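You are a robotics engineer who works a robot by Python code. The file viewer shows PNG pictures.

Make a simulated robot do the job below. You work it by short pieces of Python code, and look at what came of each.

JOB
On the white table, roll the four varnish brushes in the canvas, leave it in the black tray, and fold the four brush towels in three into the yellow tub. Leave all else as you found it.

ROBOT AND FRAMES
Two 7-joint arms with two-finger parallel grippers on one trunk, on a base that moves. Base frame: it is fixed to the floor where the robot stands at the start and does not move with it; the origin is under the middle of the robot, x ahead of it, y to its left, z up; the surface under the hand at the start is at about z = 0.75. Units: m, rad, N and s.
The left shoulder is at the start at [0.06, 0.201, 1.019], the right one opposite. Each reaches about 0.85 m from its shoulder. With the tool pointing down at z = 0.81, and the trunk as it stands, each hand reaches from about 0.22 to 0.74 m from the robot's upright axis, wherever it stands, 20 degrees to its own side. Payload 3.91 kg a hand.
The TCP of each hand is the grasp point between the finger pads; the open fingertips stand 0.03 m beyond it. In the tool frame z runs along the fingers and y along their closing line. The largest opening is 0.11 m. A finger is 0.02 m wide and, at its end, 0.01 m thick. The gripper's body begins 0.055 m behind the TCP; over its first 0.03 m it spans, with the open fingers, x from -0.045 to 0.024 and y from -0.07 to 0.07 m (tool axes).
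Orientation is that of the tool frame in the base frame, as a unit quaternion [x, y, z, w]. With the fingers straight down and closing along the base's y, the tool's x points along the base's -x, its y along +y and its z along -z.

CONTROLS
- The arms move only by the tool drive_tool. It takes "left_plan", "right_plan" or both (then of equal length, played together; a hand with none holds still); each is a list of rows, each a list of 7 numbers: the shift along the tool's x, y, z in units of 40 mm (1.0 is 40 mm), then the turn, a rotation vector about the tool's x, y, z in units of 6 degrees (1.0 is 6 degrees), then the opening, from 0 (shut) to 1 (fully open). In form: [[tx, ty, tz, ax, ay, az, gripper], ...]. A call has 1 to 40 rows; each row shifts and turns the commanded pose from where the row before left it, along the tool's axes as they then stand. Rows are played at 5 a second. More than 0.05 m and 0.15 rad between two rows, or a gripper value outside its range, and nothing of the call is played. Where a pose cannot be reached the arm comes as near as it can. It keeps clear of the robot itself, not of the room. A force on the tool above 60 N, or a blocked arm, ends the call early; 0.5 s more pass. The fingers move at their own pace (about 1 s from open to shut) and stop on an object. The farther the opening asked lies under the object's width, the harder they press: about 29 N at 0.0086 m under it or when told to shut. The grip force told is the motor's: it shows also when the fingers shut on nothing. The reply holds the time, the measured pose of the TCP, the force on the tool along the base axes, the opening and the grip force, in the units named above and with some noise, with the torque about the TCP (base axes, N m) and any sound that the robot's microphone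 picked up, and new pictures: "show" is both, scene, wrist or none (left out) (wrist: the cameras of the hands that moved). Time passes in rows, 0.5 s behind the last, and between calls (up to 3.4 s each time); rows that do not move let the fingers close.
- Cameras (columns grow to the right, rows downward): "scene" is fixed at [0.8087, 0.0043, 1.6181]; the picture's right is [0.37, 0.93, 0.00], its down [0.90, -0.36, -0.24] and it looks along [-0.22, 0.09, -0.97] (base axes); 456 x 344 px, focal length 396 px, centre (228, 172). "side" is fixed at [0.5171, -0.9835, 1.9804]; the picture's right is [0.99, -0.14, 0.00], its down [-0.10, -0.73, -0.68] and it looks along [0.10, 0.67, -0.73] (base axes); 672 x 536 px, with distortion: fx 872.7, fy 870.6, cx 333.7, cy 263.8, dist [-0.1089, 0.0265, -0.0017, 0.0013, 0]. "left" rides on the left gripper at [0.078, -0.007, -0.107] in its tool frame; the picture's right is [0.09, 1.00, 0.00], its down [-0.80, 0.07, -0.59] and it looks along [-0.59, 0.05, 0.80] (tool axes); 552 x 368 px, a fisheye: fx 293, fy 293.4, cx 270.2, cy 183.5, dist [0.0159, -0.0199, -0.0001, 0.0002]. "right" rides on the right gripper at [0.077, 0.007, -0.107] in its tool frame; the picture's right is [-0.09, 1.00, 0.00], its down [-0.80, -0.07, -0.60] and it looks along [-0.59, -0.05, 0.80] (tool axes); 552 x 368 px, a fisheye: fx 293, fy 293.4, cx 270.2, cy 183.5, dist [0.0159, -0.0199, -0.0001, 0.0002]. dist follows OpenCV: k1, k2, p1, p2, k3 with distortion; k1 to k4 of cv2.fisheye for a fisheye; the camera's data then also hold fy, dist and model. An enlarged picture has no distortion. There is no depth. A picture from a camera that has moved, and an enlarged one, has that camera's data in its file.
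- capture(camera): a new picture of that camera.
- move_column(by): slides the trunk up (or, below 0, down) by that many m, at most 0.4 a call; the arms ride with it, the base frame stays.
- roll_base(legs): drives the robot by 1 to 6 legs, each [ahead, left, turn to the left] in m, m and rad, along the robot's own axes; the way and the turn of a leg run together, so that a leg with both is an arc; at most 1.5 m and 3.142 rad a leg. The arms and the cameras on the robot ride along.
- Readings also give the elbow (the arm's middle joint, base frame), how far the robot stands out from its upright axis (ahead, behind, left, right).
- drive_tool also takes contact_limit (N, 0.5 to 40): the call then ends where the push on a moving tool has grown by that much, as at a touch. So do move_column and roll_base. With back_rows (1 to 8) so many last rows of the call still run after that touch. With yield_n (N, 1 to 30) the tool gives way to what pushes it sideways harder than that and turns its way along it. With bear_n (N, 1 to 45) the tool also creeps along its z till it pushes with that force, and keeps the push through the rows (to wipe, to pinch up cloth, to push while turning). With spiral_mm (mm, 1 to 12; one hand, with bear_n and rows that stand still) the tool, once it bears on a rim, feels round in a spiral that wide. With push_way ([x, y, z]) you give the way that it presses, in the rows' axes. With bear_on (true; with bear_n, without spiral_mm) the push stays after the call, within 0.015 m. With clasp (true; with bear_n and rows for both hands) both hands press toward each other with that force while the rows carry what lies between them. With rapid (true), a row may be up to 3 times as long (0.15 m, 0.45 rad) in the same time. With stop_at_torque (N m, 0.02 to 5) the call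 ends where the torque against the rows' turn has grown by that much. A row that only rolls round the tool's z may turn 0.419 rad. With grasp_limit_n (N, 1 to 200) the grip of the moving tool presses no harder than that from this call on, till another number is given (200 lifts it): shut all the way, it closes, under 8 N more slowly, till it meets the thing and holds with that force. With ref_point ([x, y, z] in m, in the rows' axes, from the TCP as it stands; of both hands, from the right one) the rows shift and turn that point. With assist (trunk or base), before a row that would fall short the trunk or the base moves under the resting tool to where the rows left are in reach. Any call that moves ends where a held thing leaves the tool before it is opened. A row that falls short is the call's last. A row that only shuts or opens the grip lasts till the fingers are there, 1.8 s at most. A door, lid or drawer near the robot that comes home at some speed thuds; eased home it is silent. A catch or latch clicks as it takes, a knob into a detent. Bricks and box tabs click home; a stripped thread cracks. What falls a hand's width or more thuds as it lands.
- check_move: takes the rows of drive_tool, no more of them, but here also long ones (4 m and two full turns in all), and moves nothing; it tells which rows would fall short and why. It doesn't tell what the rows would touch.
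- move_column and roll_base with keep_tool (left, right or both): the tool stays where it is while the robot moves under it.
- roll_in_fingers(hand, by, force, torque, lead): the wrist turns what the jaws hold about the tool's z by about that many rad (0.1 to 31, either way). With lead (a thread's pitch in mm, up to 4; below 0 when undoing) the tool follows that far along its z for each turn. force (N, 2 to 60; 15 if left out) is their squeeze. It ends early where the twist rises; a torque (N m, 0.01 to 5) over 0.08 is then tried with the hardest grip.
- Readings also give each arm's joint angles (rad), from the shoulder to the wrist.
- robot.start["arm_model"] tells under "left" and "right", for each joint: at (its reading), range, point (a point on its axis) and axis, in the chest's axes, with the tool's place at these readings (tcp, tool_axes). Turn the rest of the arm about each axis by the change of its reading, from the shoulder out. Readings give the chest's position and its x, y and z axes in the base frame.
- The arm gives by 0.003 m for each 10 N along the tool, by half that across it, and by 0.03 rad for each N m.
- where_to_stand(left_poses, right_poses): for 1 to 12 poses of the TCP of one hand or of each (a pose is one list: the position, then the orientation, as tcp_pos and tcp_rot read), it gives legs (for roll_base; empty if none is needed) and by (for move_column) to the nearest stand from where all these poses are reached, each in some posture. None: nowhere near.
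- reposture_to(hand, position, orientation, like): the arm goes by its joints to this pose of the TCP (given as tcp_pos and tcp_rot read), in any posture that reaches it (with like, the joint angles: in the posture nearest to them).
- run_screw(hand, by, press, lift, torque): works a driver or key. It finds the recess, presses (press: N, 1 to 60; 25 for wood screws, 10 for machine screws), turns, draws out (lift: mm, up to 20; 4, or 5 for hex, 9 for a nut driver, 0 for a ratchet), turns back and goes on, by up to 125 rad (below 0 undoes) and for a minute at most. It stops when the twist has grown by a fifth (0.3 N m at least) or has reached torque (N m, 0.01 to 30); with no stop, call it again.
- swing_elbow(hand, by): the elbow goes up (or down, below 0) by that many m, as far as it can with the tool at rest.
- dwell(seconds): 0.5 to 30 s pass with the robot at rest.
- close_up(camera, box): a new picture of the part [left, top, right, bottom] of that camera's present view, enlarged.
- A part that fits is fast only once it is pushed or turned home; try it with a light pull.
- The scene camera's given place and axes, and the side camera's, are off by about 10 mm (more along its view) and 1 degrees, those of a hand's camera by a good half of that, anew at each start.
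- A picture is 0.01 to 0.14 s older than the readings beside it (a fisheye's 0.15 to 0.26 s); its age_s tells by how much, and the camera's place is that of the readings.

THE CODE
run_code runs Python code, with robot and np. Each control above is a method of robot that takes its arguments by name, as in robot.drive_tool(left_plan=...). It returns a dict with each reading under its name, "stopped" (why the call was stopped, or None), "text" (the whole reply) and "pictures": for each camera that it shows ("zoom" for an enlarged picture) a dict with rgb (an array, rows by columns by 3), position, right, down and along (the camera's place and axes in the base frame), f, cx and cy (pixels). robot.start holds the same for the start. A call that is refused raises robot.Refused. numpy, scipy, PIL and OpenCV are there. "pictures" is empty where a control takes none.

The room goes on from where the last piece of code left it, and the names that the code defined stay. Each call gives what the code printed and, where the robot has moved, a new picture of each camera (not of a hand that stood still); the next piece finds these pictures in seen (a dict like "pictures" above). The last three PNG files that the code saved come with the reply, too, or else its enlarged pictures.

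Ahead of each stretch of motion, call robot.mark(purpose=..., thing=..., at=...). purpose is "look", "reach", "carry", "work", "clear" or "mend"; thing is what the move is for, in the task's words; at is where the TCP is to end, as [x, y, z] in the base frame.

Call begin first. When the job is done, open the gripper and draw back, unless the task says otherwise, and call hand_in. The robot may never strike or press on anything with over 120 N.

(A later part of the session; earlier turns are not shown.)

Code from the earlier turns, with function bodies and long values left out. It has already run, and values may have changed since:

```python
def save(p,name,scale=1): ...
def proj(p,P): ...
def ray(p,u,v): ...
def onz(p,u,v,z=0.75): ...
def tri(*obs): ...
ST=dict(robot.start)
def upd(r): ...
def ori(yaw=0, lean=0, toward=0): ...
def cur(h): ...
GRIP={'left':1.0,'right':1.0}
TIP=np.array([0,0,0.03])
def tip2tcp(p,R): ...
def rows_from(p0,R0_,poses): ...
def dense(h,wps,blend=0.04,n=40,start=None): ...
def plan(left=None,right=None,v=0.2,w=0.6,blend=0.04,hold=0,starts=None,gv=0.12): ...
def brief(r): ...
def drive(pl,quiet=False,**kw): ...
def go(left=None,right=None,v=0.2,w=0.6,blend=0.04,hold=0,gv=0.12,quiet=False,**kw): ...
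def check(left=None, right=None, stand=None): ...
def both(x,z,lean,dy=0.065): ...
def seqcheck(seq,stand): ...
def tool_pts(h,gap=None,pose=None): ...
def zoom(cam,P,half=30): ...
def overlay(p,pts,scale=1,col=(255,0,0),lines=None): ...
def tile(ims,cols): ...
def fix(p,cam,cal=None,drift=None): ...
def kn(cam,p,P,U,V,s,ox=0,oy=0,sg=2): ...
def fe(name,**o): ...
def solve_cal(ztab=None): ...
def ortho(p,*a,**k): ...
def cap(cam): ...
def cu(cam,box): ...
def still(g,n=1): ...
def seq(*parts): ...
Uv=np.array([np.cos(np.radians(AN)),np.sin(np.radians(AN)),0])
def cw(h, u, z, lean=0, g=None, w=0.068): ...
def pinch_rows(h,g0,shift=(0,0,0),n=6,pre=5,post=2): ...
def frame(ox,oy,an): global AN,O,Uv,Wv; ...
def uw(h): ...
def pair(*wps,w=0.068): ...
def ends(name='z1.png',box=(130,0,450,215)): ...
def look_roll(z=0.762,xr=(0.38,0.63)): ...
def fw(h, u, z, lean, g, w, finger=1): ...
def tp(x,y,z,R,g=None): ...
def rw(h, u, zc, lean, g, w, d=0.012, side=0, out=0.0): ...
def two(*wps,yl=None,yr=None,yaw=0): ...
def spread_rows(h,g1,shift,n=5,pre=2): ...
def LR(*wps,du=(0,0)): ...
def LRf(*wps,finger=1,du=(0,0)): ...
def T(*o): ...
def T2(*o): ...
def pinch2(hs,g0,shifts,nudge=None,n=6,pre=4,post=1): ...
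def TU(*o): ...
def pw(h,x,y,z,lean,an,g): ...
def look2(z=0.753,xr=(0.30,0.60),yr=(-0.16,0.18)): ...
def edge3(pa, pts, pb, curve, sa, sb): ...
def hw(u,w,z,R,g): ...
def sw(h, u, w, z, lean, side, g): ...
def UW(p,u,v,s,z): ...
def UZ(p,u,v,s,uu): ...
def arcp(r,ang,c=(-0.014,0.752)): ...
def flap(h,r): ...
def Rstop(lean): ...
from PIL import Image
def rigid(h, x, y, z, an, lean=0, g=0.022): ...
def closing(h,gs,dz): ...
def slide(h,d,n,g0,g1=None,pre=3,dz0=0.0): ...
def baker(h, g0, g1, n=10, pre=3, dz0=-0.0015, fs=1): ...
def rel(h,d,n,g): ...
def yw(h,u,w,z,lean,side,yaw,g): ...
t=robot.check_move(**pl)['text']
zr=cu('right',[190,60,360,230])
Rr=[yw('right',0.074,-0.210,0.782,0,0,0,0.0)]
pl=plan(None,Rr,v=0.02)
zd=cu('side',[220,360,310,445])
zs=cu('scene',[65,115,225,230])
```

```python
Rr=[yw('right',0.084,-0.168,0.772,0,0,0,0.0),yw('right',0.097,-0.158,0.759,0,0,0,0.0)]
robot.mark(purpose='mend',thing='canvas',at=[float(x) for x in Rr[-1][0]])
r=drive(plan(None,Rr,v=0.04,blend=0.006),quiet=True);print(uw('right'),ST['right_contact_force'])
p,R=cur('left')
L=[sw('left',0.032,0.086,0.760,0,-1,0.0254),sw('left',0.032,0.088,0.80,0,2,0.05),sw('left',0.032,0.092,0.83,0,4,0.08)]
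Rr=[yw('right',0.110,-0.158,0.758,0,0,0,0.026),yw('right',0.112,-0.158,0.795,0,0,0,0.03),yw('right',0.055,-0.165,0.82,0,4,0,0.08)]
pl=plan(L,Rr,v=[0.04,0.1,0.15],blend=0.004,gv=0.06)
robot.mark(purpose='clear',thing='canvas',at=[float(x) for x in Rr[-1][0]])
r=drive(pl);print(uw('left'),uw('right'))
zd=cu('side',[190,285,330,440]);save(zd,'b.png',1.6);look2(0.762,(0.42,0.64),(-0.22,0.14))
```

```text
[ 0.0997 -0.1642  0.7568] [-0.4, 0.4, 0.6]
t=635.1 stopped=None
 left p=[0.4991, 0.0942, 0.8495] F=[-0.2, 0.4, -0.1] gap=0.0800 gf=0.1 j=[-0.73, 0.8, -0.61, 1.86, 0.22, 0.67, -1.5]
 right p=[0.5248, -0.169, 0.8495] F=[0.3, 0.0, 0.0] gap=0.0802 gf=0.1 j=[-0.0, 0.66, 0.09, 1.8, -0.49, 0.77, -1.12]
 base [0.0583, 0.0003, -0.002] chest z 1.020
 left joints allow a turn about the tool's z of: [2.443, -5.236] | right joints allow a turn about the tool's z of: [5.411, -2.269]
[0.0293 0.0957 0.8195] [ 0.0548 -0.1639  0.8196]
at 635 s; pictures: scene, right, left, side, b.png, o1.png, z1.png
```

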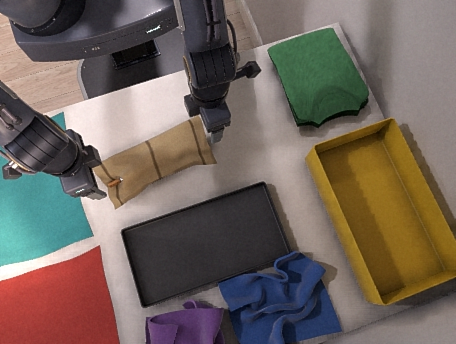

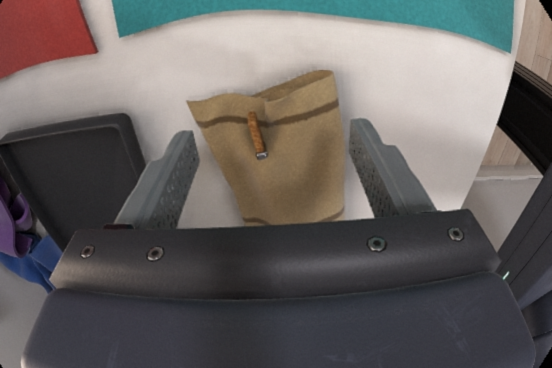

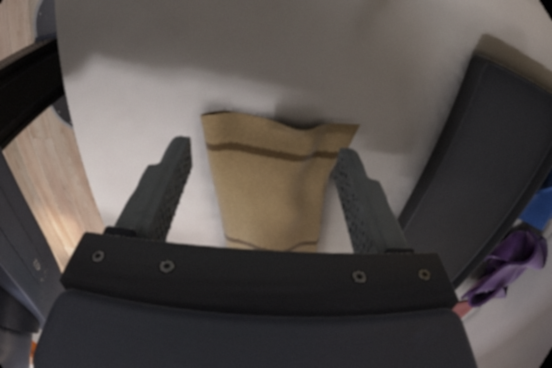

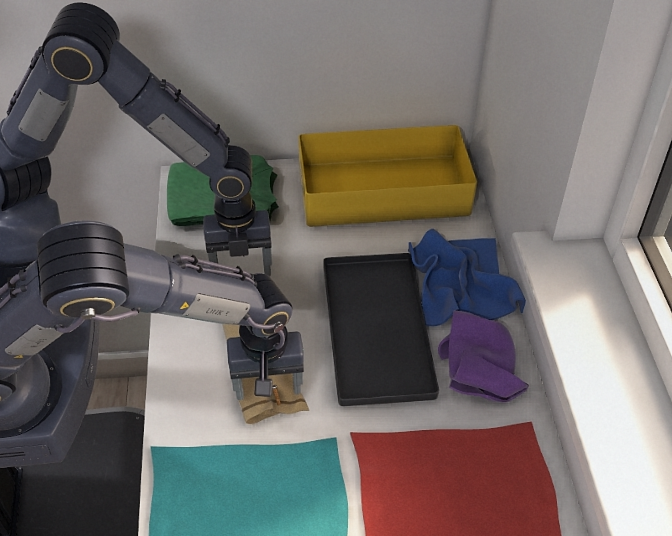

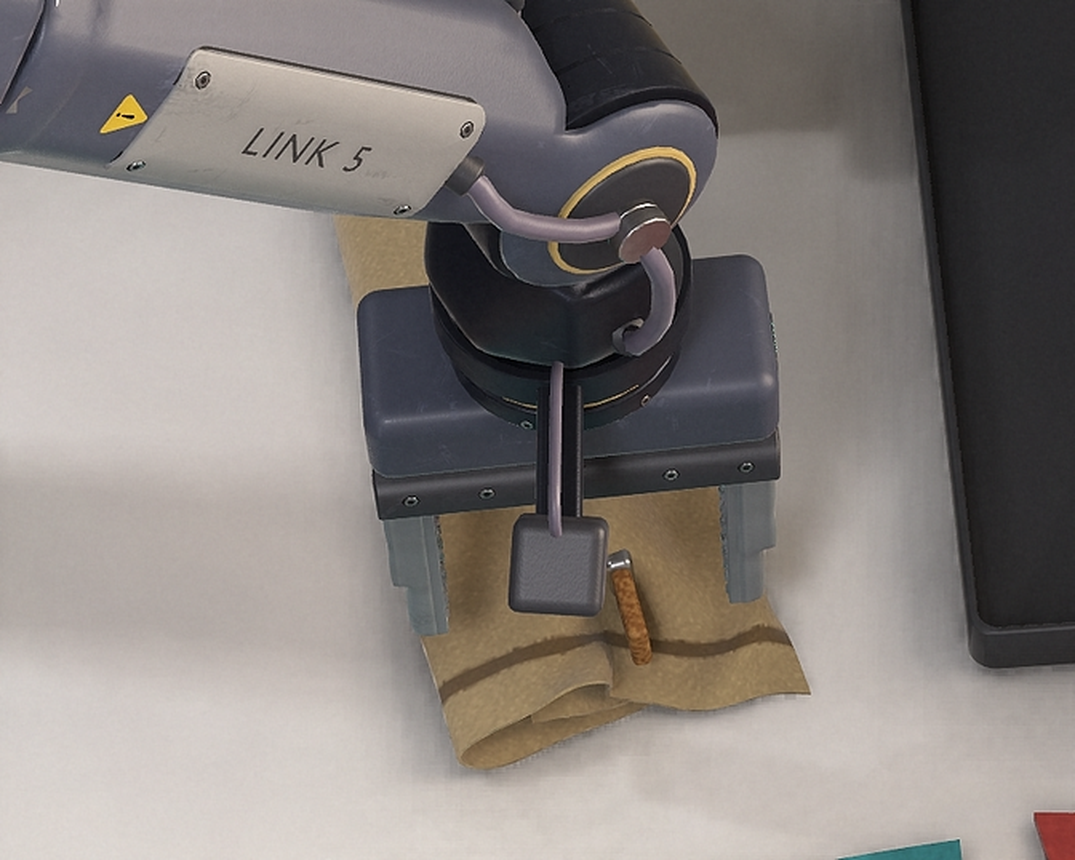

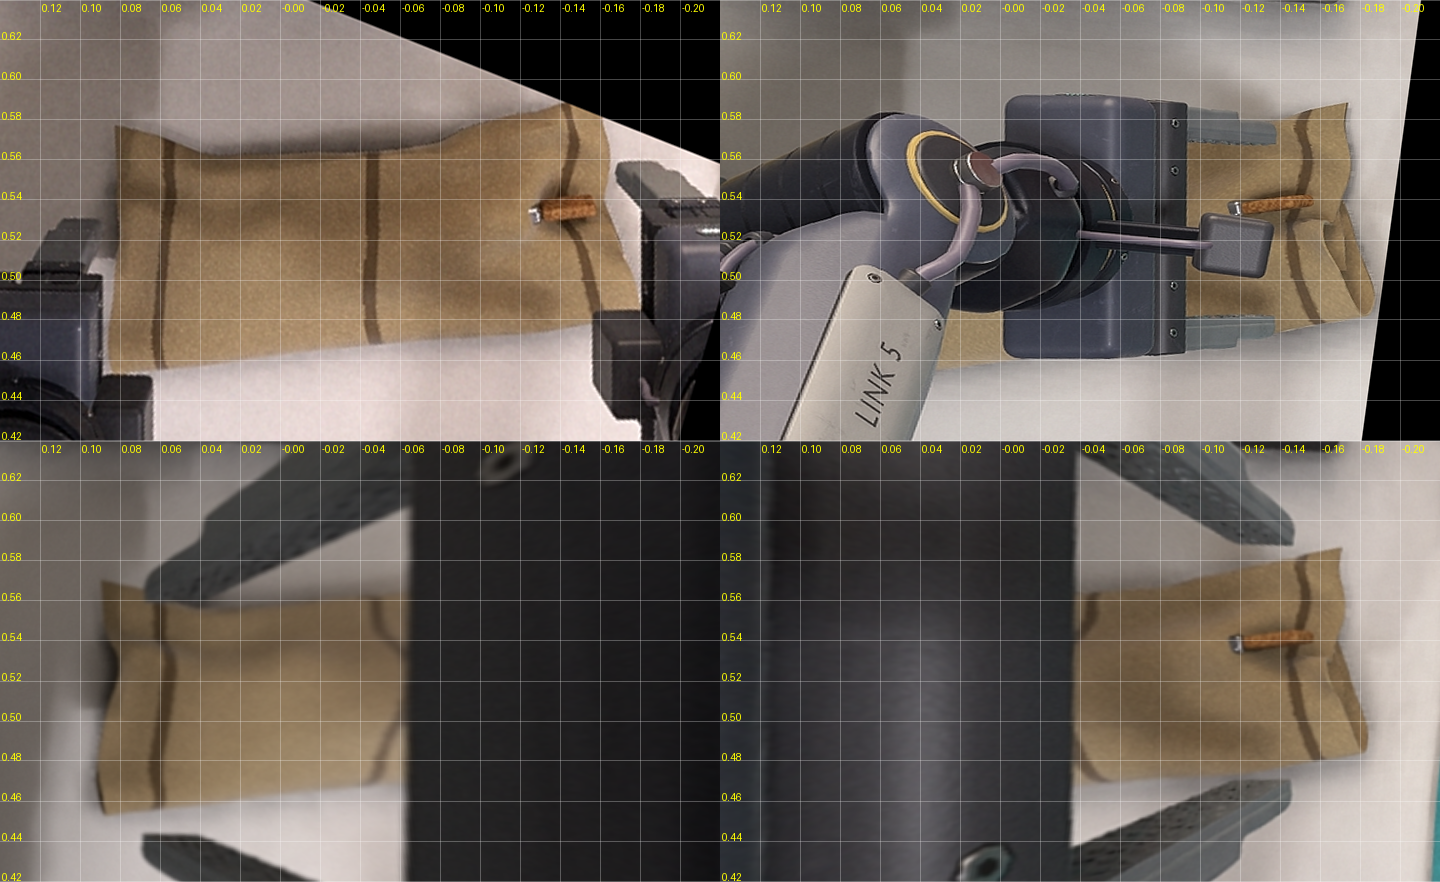

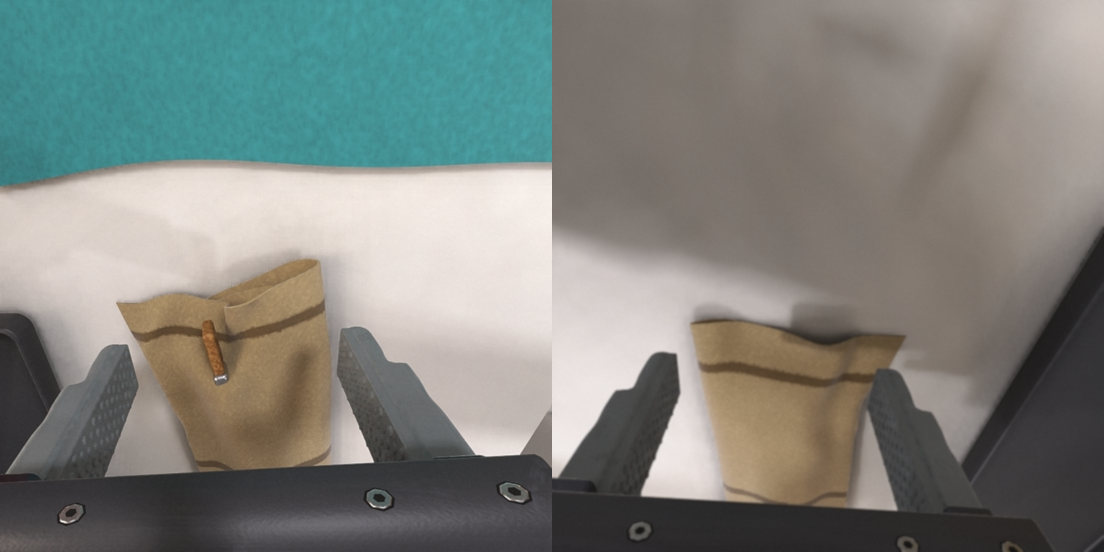

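```python
zl=cu('left',[195,105,370,255]);save(zl,'a.png',1.8);zr=cu('right',[170,60,370,235]);save(zr,'c.png',1.8);zs=cu('scene',[90,110,225,215]);save(zs,'b.png',2.2)
```

```text
at 635 s; pictures: a.png, c.png, b.png
```

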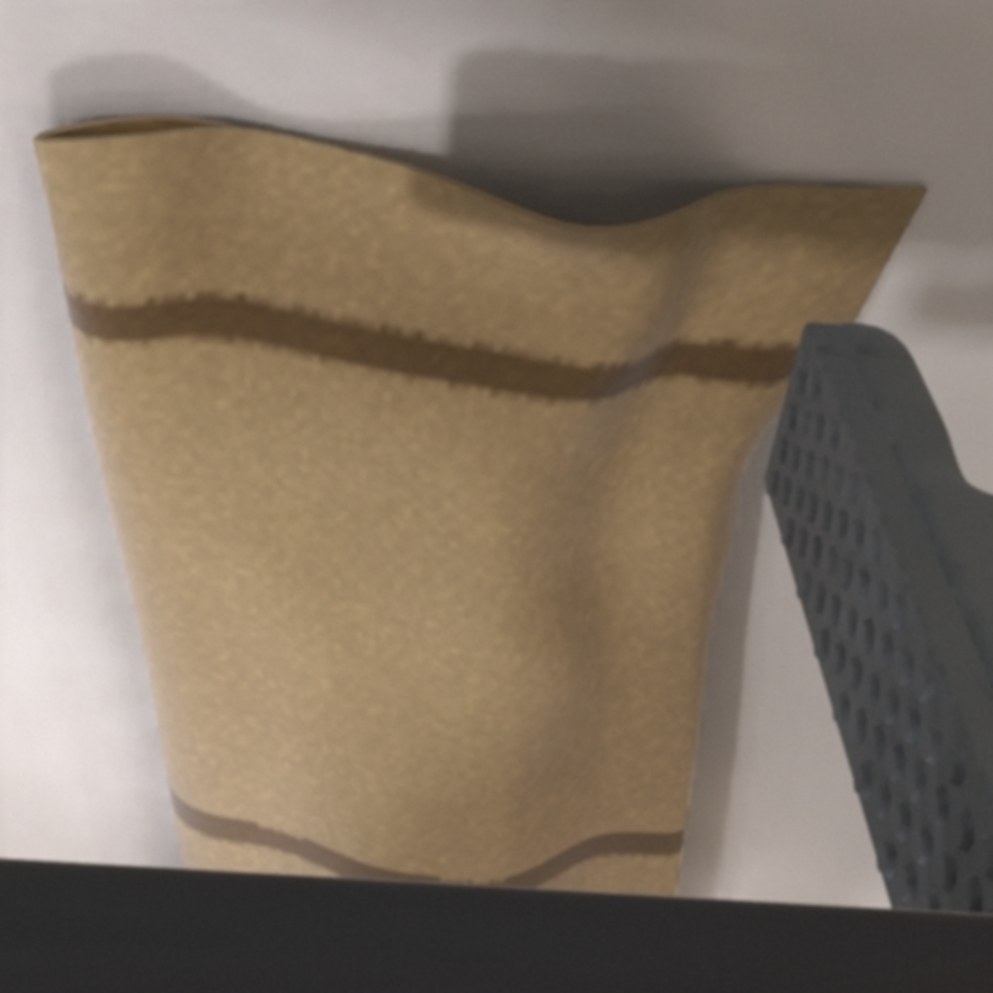

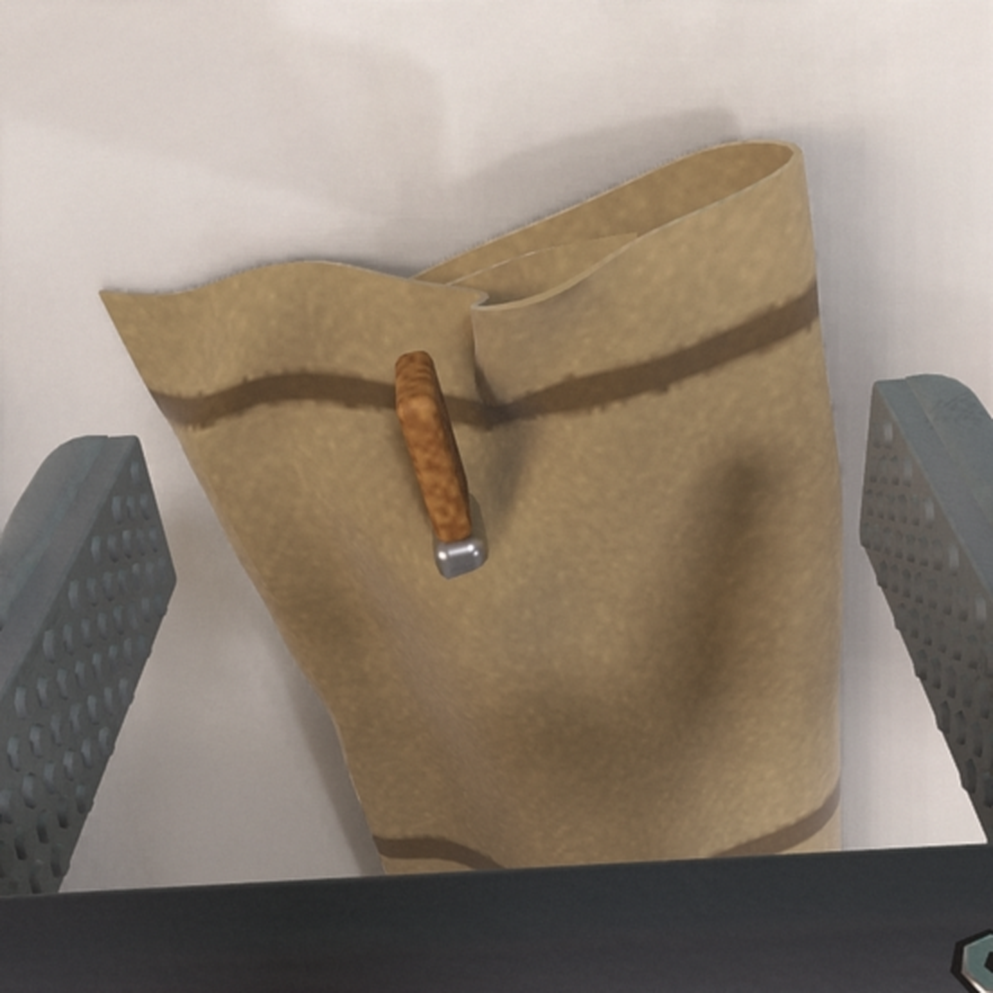

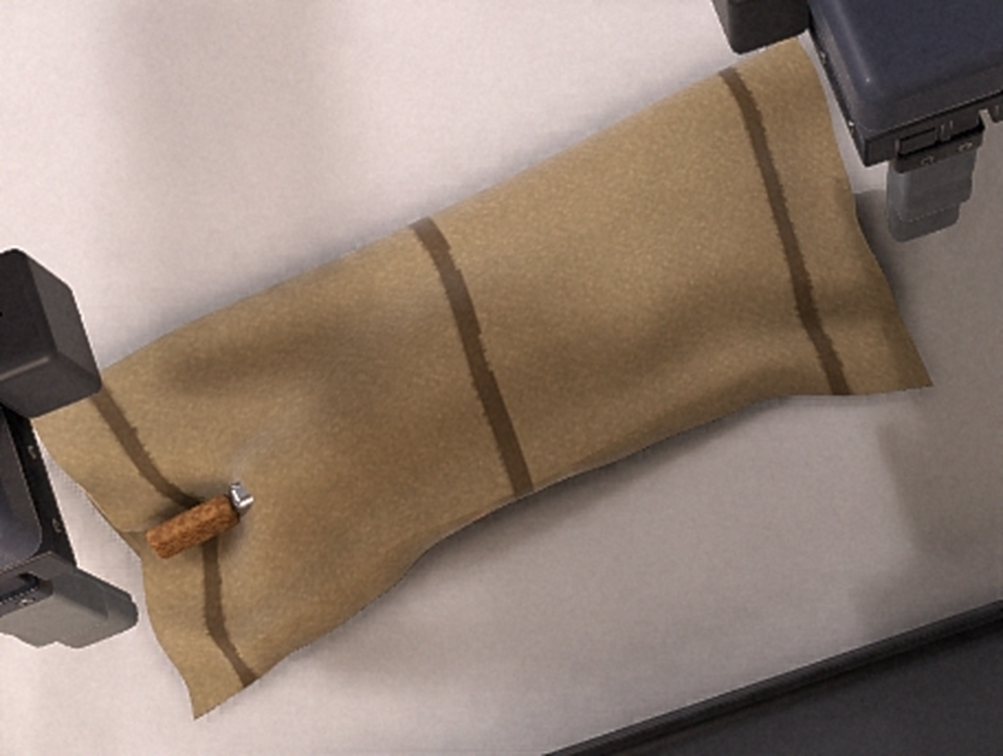

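```python
zs=cu('side',[150,255,330,425]); save(zs,'a.png')
zl=cap('left');zr=cap('right')
tile([Image.fromarray(zr['rgb']).resize((1104,736),Image.LANCZOS),Image.fromarray(zl['rgb']).resize((1104,736),Image.LANCZOS)],1).save('b.png')
save(cap('scene'),'c.png',2)
print(uw('left'),uw('right'))
```

```text
[0.0293 0.0957 0.8195] [ 0.0548 -0.1639  0.8196]
at 635 s; pictures: a.png, b.png, c.png
```

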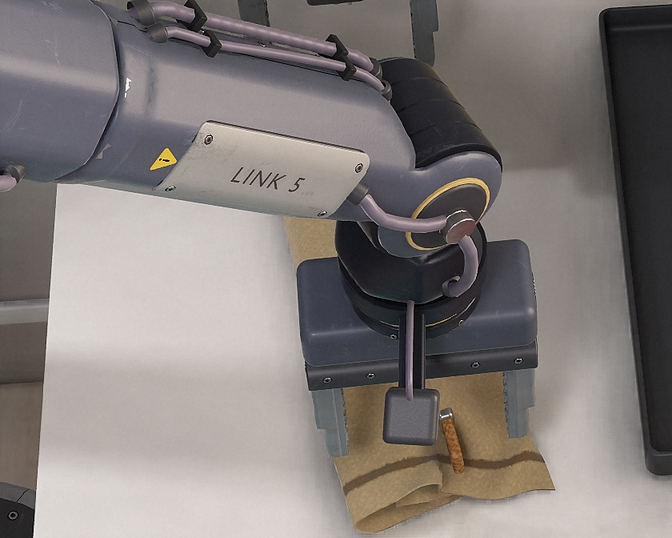

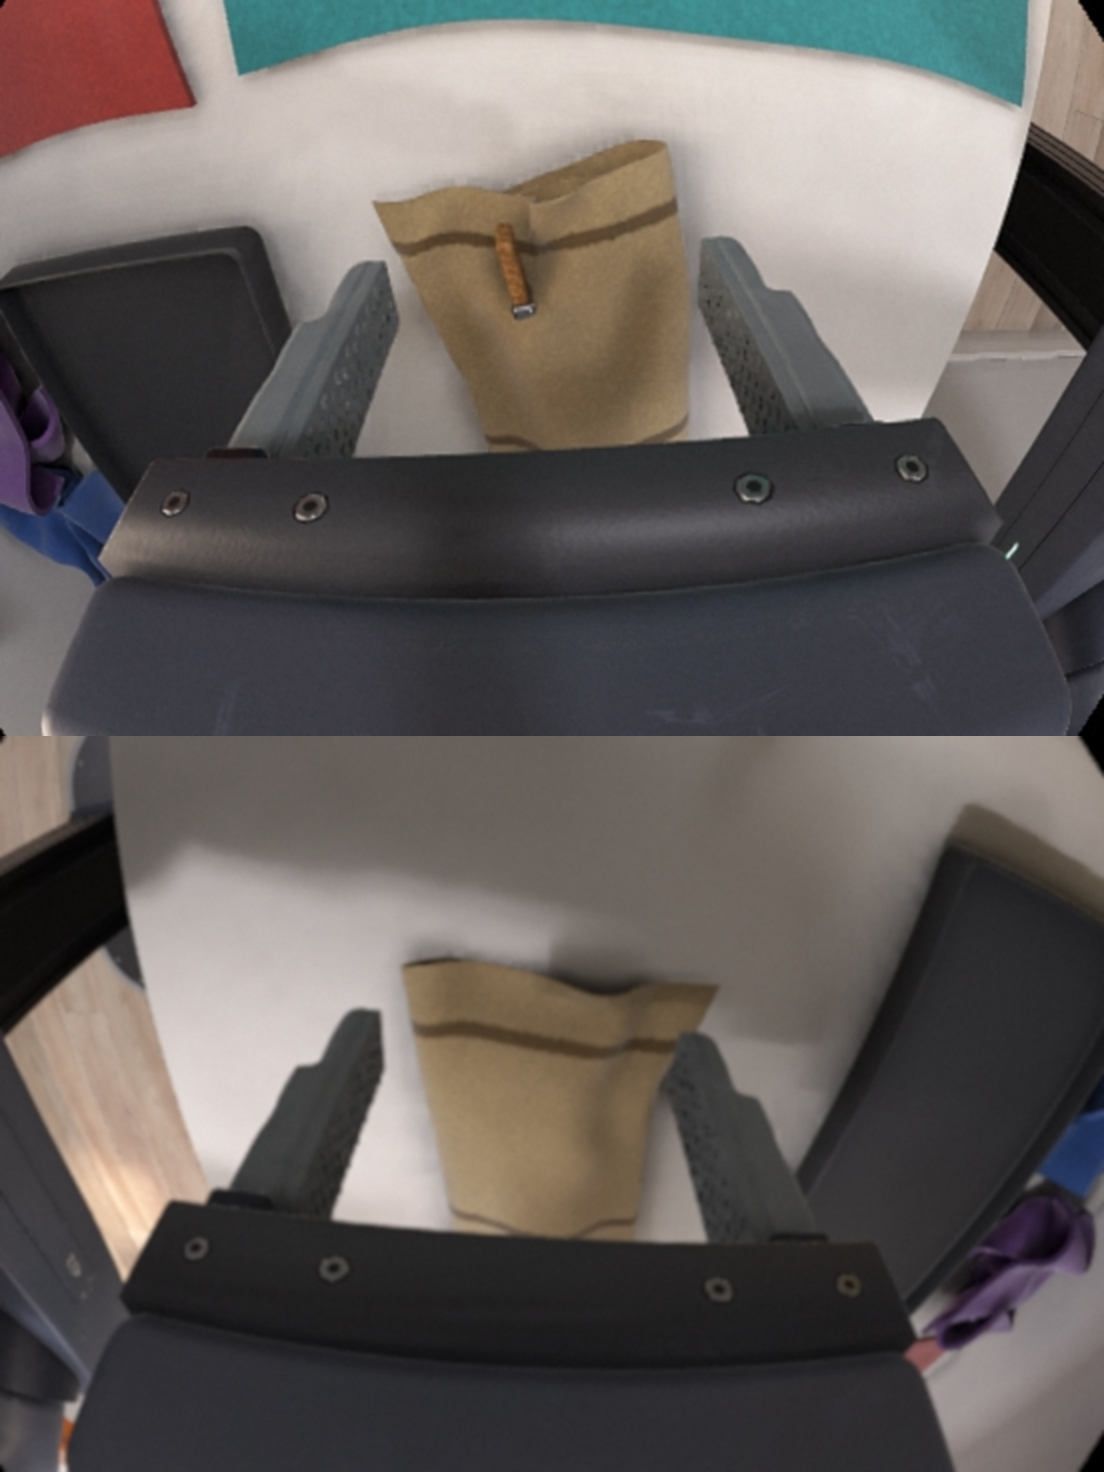

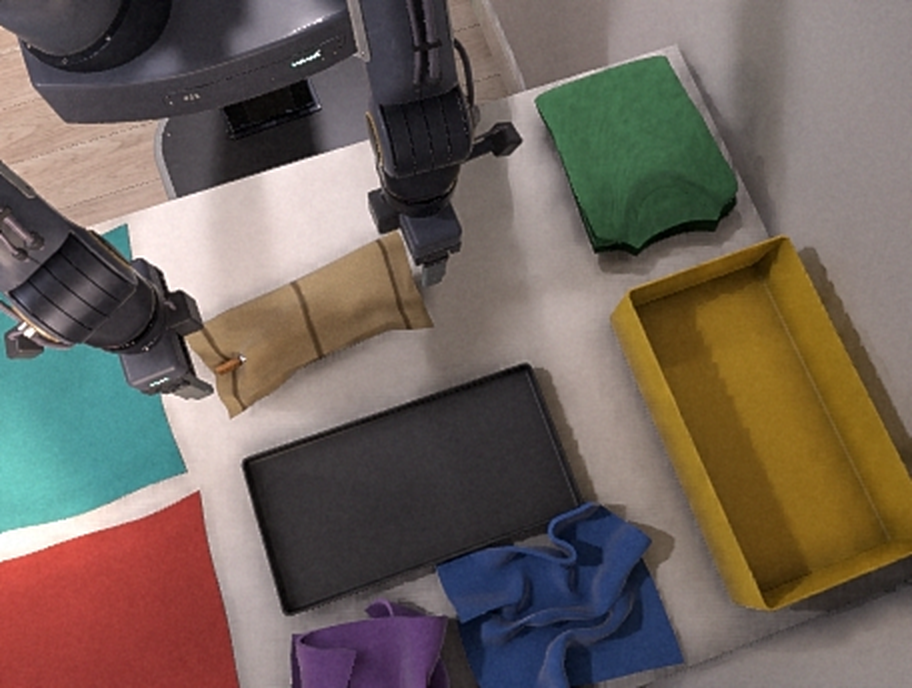

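```python
zr=cu('right',[170,60,370,230]); zs=cu('side',[230,350,310,430]); zc=cu('scene',[80,110,220,220])
save(zr,'a.png');save(zs,'b.png');save(zc,'c.png')
print(zr['rgb'].shape,zs['rgb'].shape,zc['rgb'].shape)
```

```text
(552, 552, 3) (538, 672, 3) (344, 456, 3)
at 635 s; pictures: a.png, b.png, c.png
```

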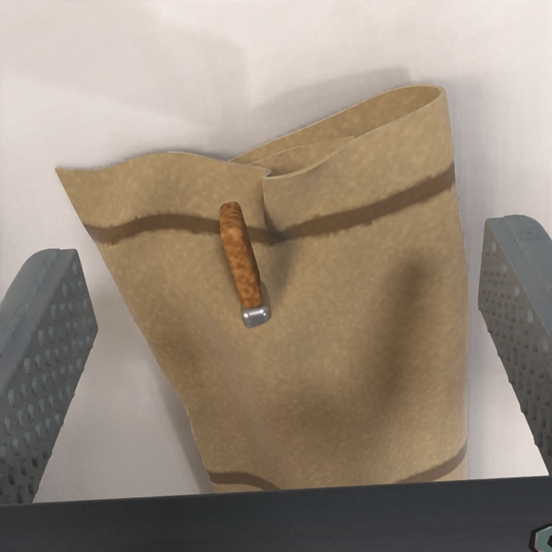

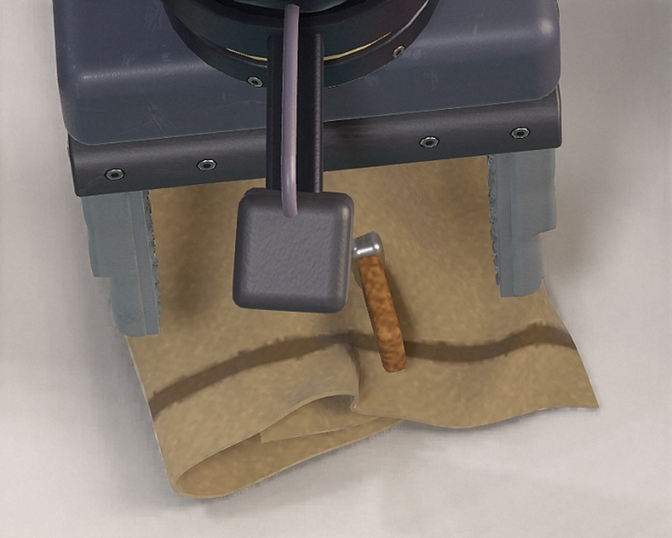

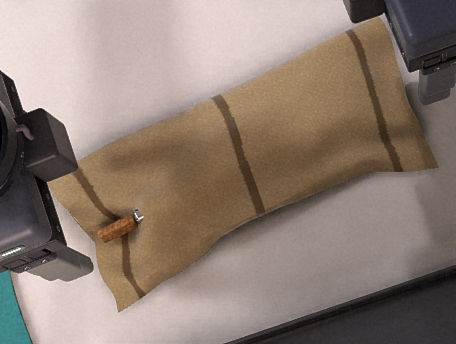

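```python
print('tip',TU((zr,230,205,1),(zs,395,357,1),(zc,101,236,1)))
print('tip rs',TU((zr,230,205,1),(zc,101,236,1)))
print('fer',TU((zr,256,314,1),(zs,368,242,1),(zc,139,214,1)))
print('fer rs',TU((zr,256,314,1),(zc,139,214,1)))
for z in (0.756,0.765,0.775):
    print(z,'stripe near',UW(zr,466,445,1,z),UW(zc,214,97,1,z))
print('stripe near',TU((zr,466,445,1),(zc,214,97,1)))
print('tail at stripe',TU((zr,210,478,1),(zc,259,213,1)))
print('outer stripe near',TU((zr,454,170,1),(zs,152,415,1)))
print(TIP)
```

```text
tip (array([ 0.0699, -0.1533,  0.767 ]), [8.4, 3.2, 2.5])
tip rs (array([ 0.0698, -0.1535,  0.7657]), [7.1, 2.7])
fer (array([ 0.0664, -0.1223,  0.7736]), [5.7, 2.7, 1.7])
fer rs (array([ 0.0663, -0.1224,  0.7729]), [4.7, 2.0])
0.756 stripe near [-0.0023 -0.0455  0.756 ] [-0.004  -0.0467  0.756 ]
0.765 stripe near [ 0.0002 -0.0549  0.765 ] [-0.0004 -0.0461  0.765 ]
0.775 stripe near [ 0.0029 -0.0652  0.775 ] [ 0.0035 -0.0454  0.775 ]
stripe near (array([-0.0027, -0.0466,  0.7574]), [2.1, 1.0])
tail at stripe (array([ 0.0931, -0.0447,  0.764 ]), [1.3, 0.7])
outer stripe near (array([ 0.0088, -0.1539,  0.7553]), [1.8, 2.0])
[0.   0.   0.03]
at 635 s; pictures: none, as the robot has not moved
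```

```python
zc=cu('scene',[100,140,180,200]); zr=cu('right',[200,130,300,230]); zl=cu('left',[230,100,390,260])
save(zc,'a.png',2);save(zr,'b.png');save(zl,'c.png')
```

```text
at 635 s; pictures: a.png, b.png, c.png
```

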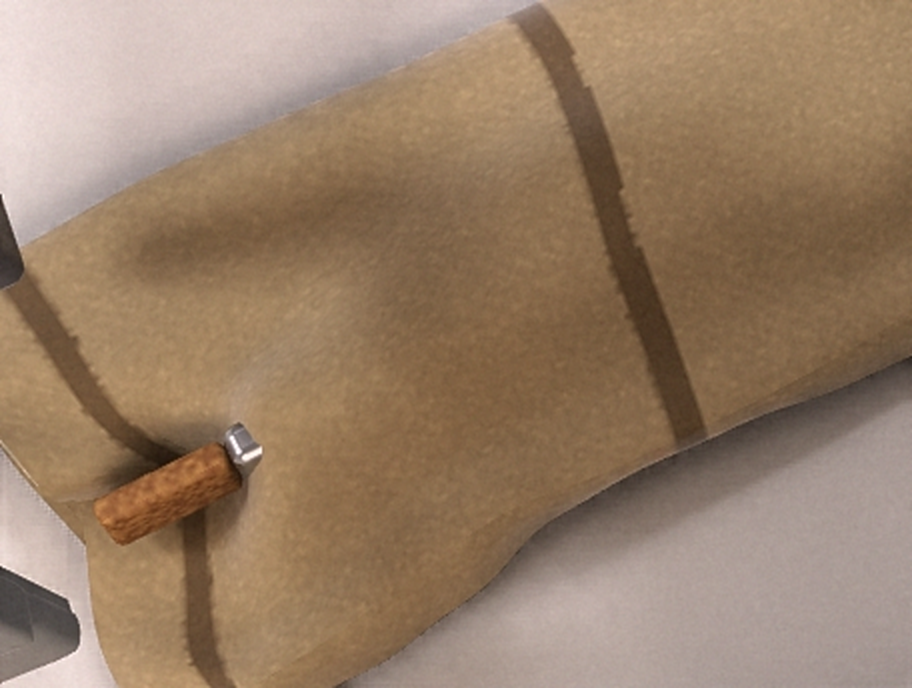

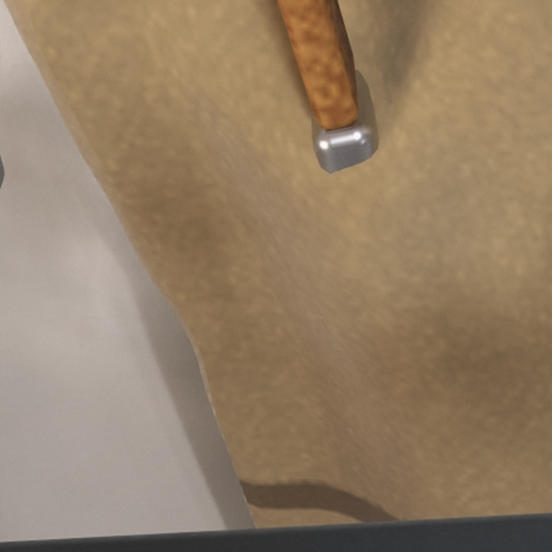

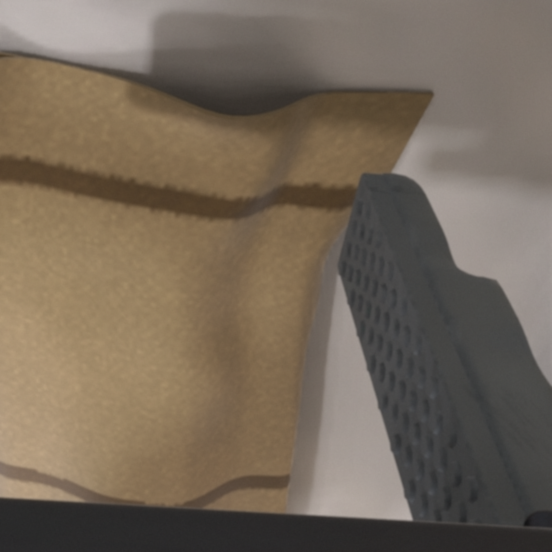

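```python
edge3(zr,[(60,110),(110,205),(185,330),(215,410),(243,495)],zc,[(330,688),(400,650),(480,590),(545,525),(620,482),(695,442),(790,405),(912,355)],1,2)
print('stripe')
edge3(zl,[(2,467),(40,480),(90,497),(200,502),(240,485),(288,481)],zc,[(535,12),(575,90),(600,170),(630,270),(665,360),(692,438)],1,2)
edge3(zr,[(245,495),(300,494),(350,508)],zc,[(535,12),(575,90),(600,170),(630,270),(665,360),(692,438)],1,2)
```

```text
[ 0.1108 -0.1191  0.7531] [0.0, 0.0]
[ 0.1069 -0.1013  0.7535] [0.2, 0.1]
[ 0.0989 -0.0782  0.7576] [0.1, 0.0]
[ 0.0963 -0.0625  0.7605] [0.1, 0.0]
[ 0.0943 -0.0437  0.7627] [0.0, 0.0]
stripe
[ 0.0025 -0.0428  0.7629] [0.1, 0.1]
[ 0.0147 -0.0414  0.7685] [0.1, 0.1]
[ 0.0302 -0.0408  0.7745] [0.1, 0.1]
[ 0.0638 -0.0424  0.7731] [0.1, 0.0]
[ 0.0768 -0.0427  0.7656] [0.1, 0.1]
[ 0.0924 -0.0431  0.7627] [0.0, 0.0]
[ 0.0936 -0.0433  0.7626] [2.5, 1.1]
[ 0.0844 -0.043   0.7626] [0.0, 0.0]
[ 0.0756 -0.0426  0.7663] [0.1, 0.1]
at 635 s; pictures: none, as the robot has not moved
```

```python
robot.mark(purpose='mend',thing='canvas flap caught on the green varnish brush',at=[0.568,-0.053,0.786])
pl=plan(left=[sw('left',0.092,-0.04,0.805,6,3,0.03),sw('left',0.098,-0.05,0.782,6,3,0.026)],
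        right=[sw('right',0.067,-0.145,0.803,0,15,0.022),sw('right',0.0685,-0.141,0.782,0,15,0.016)],v=0.14,blend=0.02)
c=robot.check_move(**pl)['text'];print(c[:200]);assert 'every row' in c
drive(pl);print(uw('left'),uw('right'))
zr=cu('right',[190,60,350,220]);zl=cu('left',[190,60,350,220])
tile([Image.fromarray(zr['rgb']),Image.fromarray(zl['rgb'])],2).save('a.png')
```

```text
every row is in reach
t=637.5 stopped=None
 left p=[0.5719, -0.0512, 0.8111] F=[0.1, 0.3, -0.2] gap=0.0252 gf=0.0 j=[-0.73, 1.22, -0.52, 1.23, 0.32, 1.02, -1.29]
 right p=[0.5389, -0.1524, 0.8111] F=[0.0, 0.0, 0.1] gap=0.0154 gf=0.1 j=[0.16, 0.77, 0.2, 1.75, -0.38, 0.66, -1.28]
 base [0.0583, 0.0003, -0.002] chest z 1.019
 left joints allow a turn about the tool's z of: [2.443, -4.712] | right joints allow a turn about the tool's z of: [5.236, -2.269]
[ 0.0986 -0.0498  0.7813] [ 0.0689 -0.1417  0.7821]
at 638 s; pictures: scene, right, left, side, a.png
```

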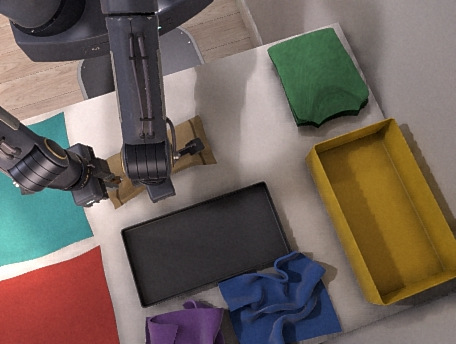

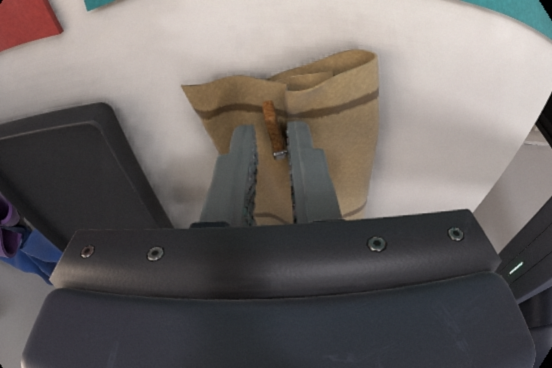

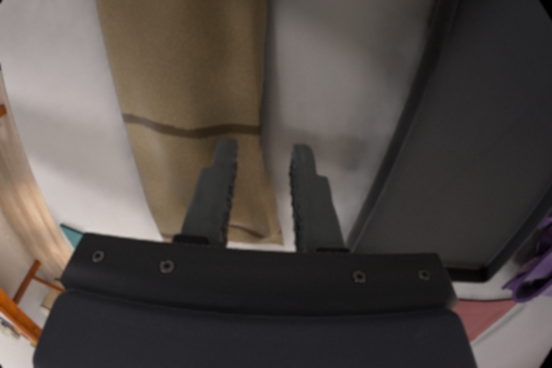

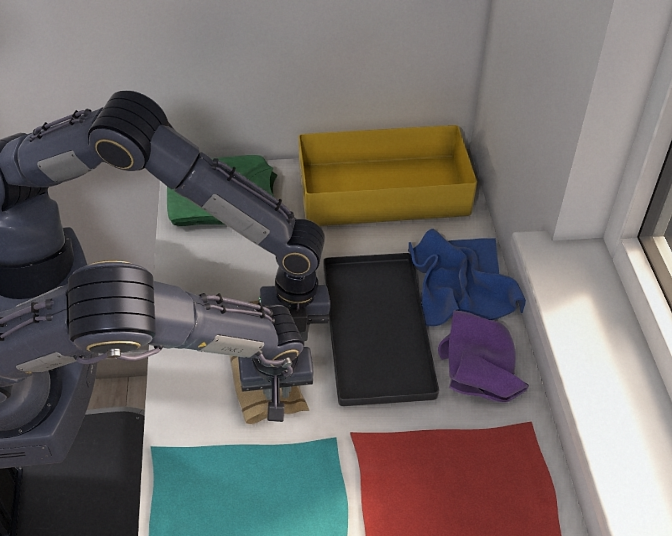

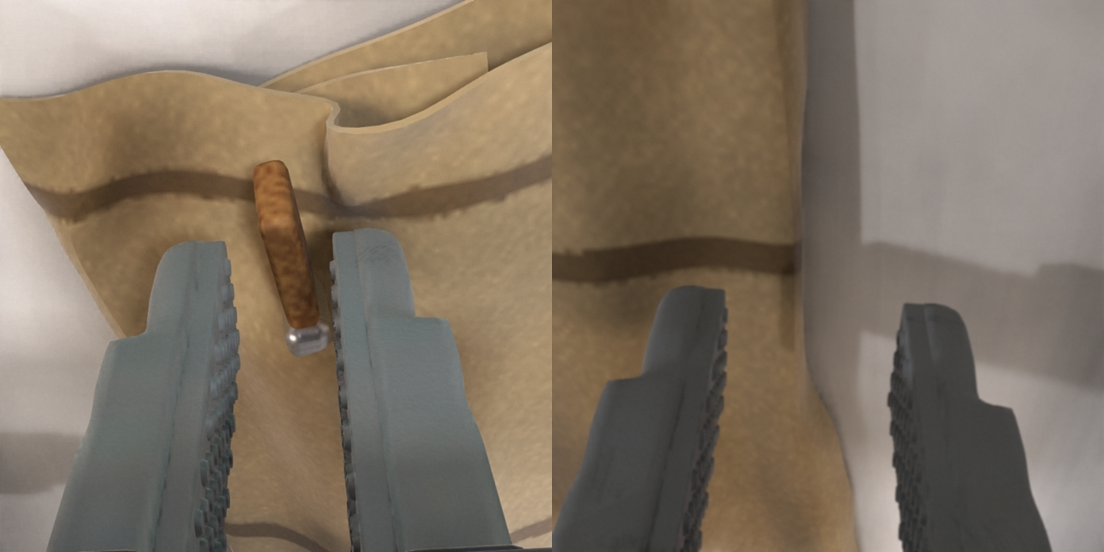

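```python
pl=plan(left=[sw('left',0.098,-0.05,0.7565,6,3,0.026)],right=[sw('right',0.0678,-0.141,0.7648,0,15,0.016)],v=0.05,hold=2)
drive(pl,contact_limit=6);print(uw('left'),uw('right'))
zr=cu('right',[190,60,350,220]);zl=cu('left',[190,60,350,220])
tile([Image.fromarray(zr['rgb']),Image.fromarray(zl['rgb'])],2).save('a.png')
```

```text
t=639.1 stopped=None
 left p=[0.5706, -0.0517, 0.7864] F=[0.0, 0.4, 1.1] gap=0.0252 gf=0.3 j=[-0.71, 1.25, -0.5, 1.24, 0.32, 0.96, -1.3]
 right p=[0.5375, -0.152, 0.794] F=[0.0, -0.7, 1.8] gap=0.0154 gf=0.1 j=[0.17, 0.81, 0.19, 1.75, -0.39, 0.62, -1.29]
 base [0.0583, 0.0003, -0.002] chest z 1.019
 left joints allow a turn about the tool's z of: [2.443, -4.712] | right joints allow a turn about the tool's z of: [5.236, -2.269]
[ 0.0975 -0.0503  0.7566] [ 0.0675 -0.1411  0.7651]
at 639 s; pictures: scene, right, left, side, a.png
```

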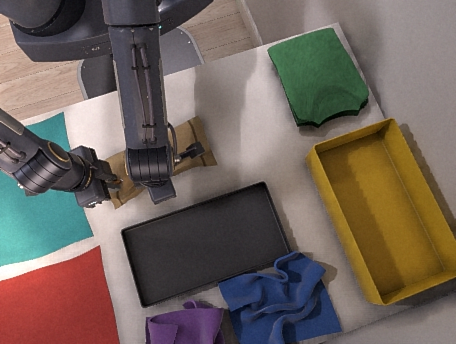

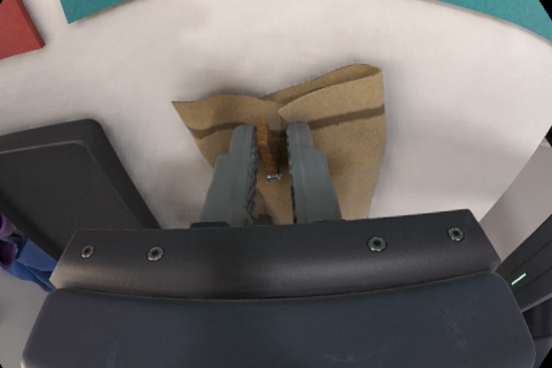

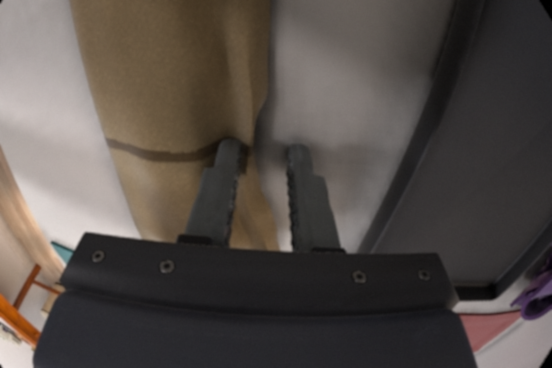

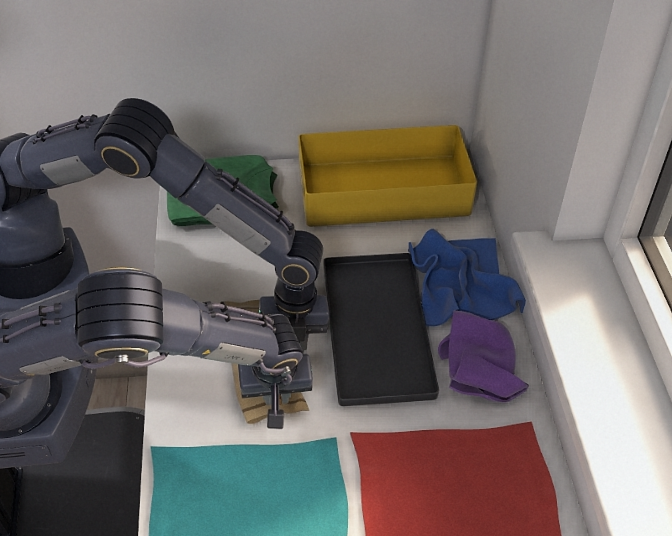

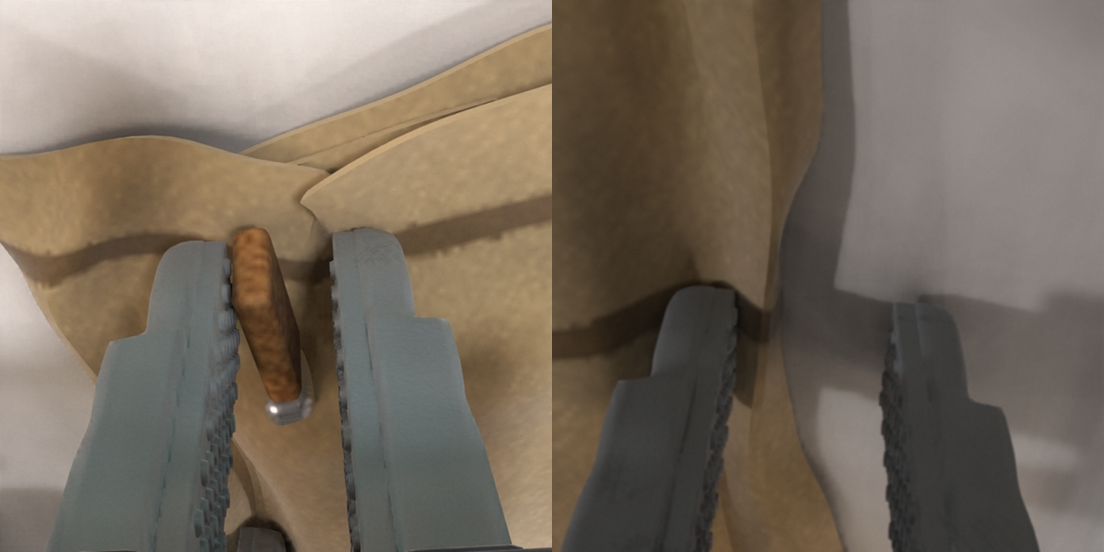

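```python
n=5
L=[];p,R=cur('left');t=R.inv().apply(-0.0115*Uv+np.array([0,0,-0.0018]))/0.04/n
for i in range(n): L.append([*map(float,t),0,0,0,float(0.026*(1-(i+1)/n)/0.11)])
L+=still(0,2)
Rr=still(0.016,3)+still(0,4)
drive({'left_plan':L,'right_plan':Rr});print(uw('left'),uw('right'))
zr=cu('right',[190,60,350,220]);zl=cu('left',[190,60,350,220])
tile([Image.fromarray(zr['rgb']),Image.fromarray(zl['rgb'])],2).save('a.png')
```

```text
t=641.2 stopped=None
 left p=[0.5595, -0.0519, 0.7843] F=[0.5, 0.3, 0.3] gap=0.0000 gf=21.5 j=[-0.73, 1.24, -0.5, 1.29, 0.32, 0.93, -1.29]
 right p=[0.5374, -0.1512, 0.7938] F=[-0.6, -0.3, 0.6] gap=0.0048 gf=29.1 j=[0.17, 0.81, 0.19, 1.75, -0.39, 0.62, -1.29]
 base [0.0583, 0.0003, -0.002] chest z 1.019
 left joints allow a turn about the tool's z of: [2.443, -4.712] | right joints allow a turn about the tool's z of: [5.236, -2.269]
[ 0.0863 -0.0505  0.7545] [ 0.0674 -0.1402  0.7649]
at 641 s; pictures: scene, right, left, side, a.png
```

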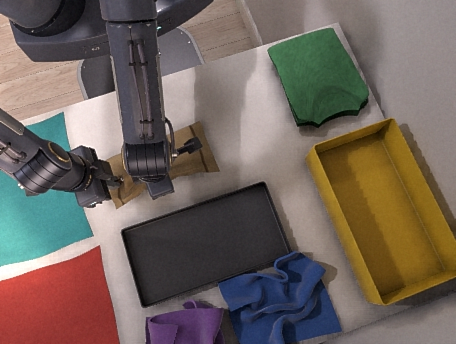

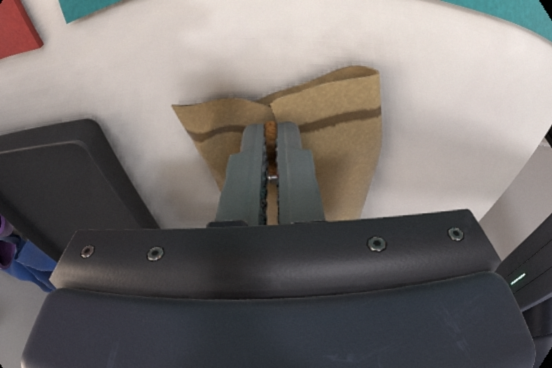

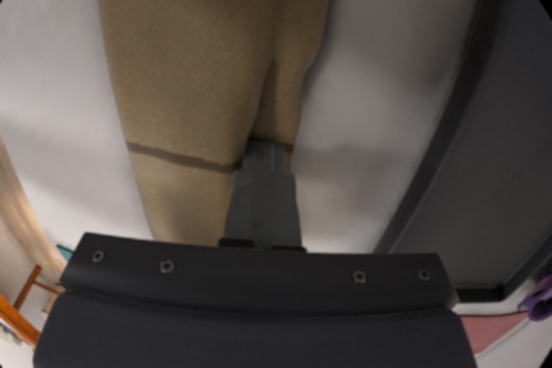

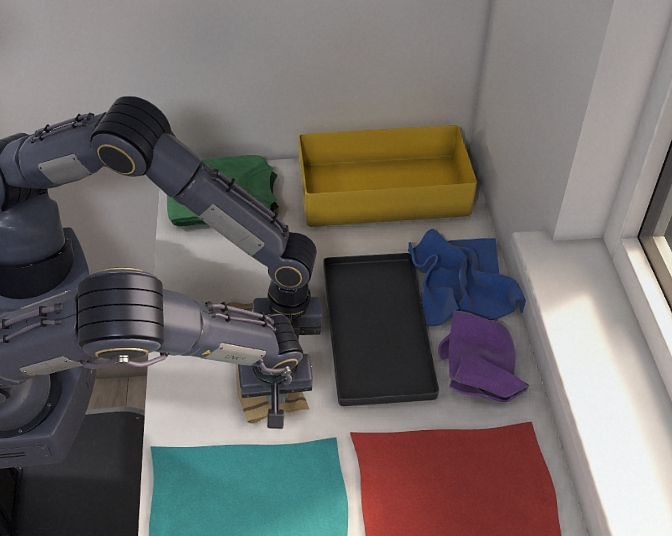

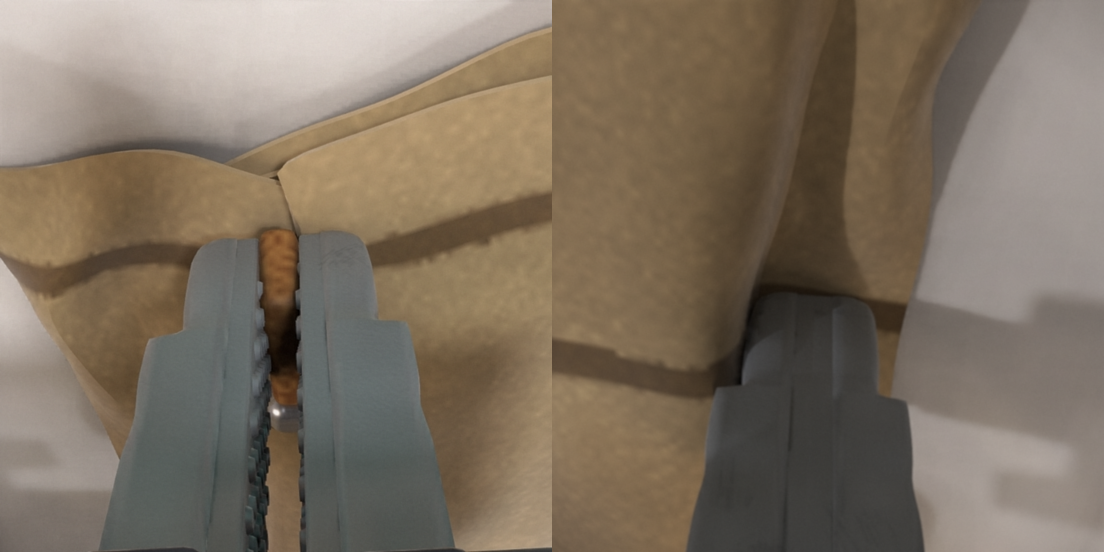

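```python
for px in [(353,320),(345,380),(372,250),(382,180),(383,100),(420,10)]:
    print(UW(zl,*px,1,0.752))
print('bundle side',UW(zl,205,290,1,0.756),UW(zl,240,160,1,0.756))
zl2=cu('left',[120,0,420,240]);save(zl2,'a.png')
```

```text
[ 0.1025 -0.0439  0.752 ]
[ 0.1027 -0.0565  0.752 ]
[ 0.1039 -0.0305  0.752 ]
[ 0.1037 -0.0187  0.752 ]
[ 0.1021 -0.0067  0.752 ]
[0.1053 0.0059 0.752 ]
bundle side [ 0.0778 -0.0392  0.756 ] [ 0.0825 -0.0164  0.756 ]
at 641 s; pictures: a.png
```

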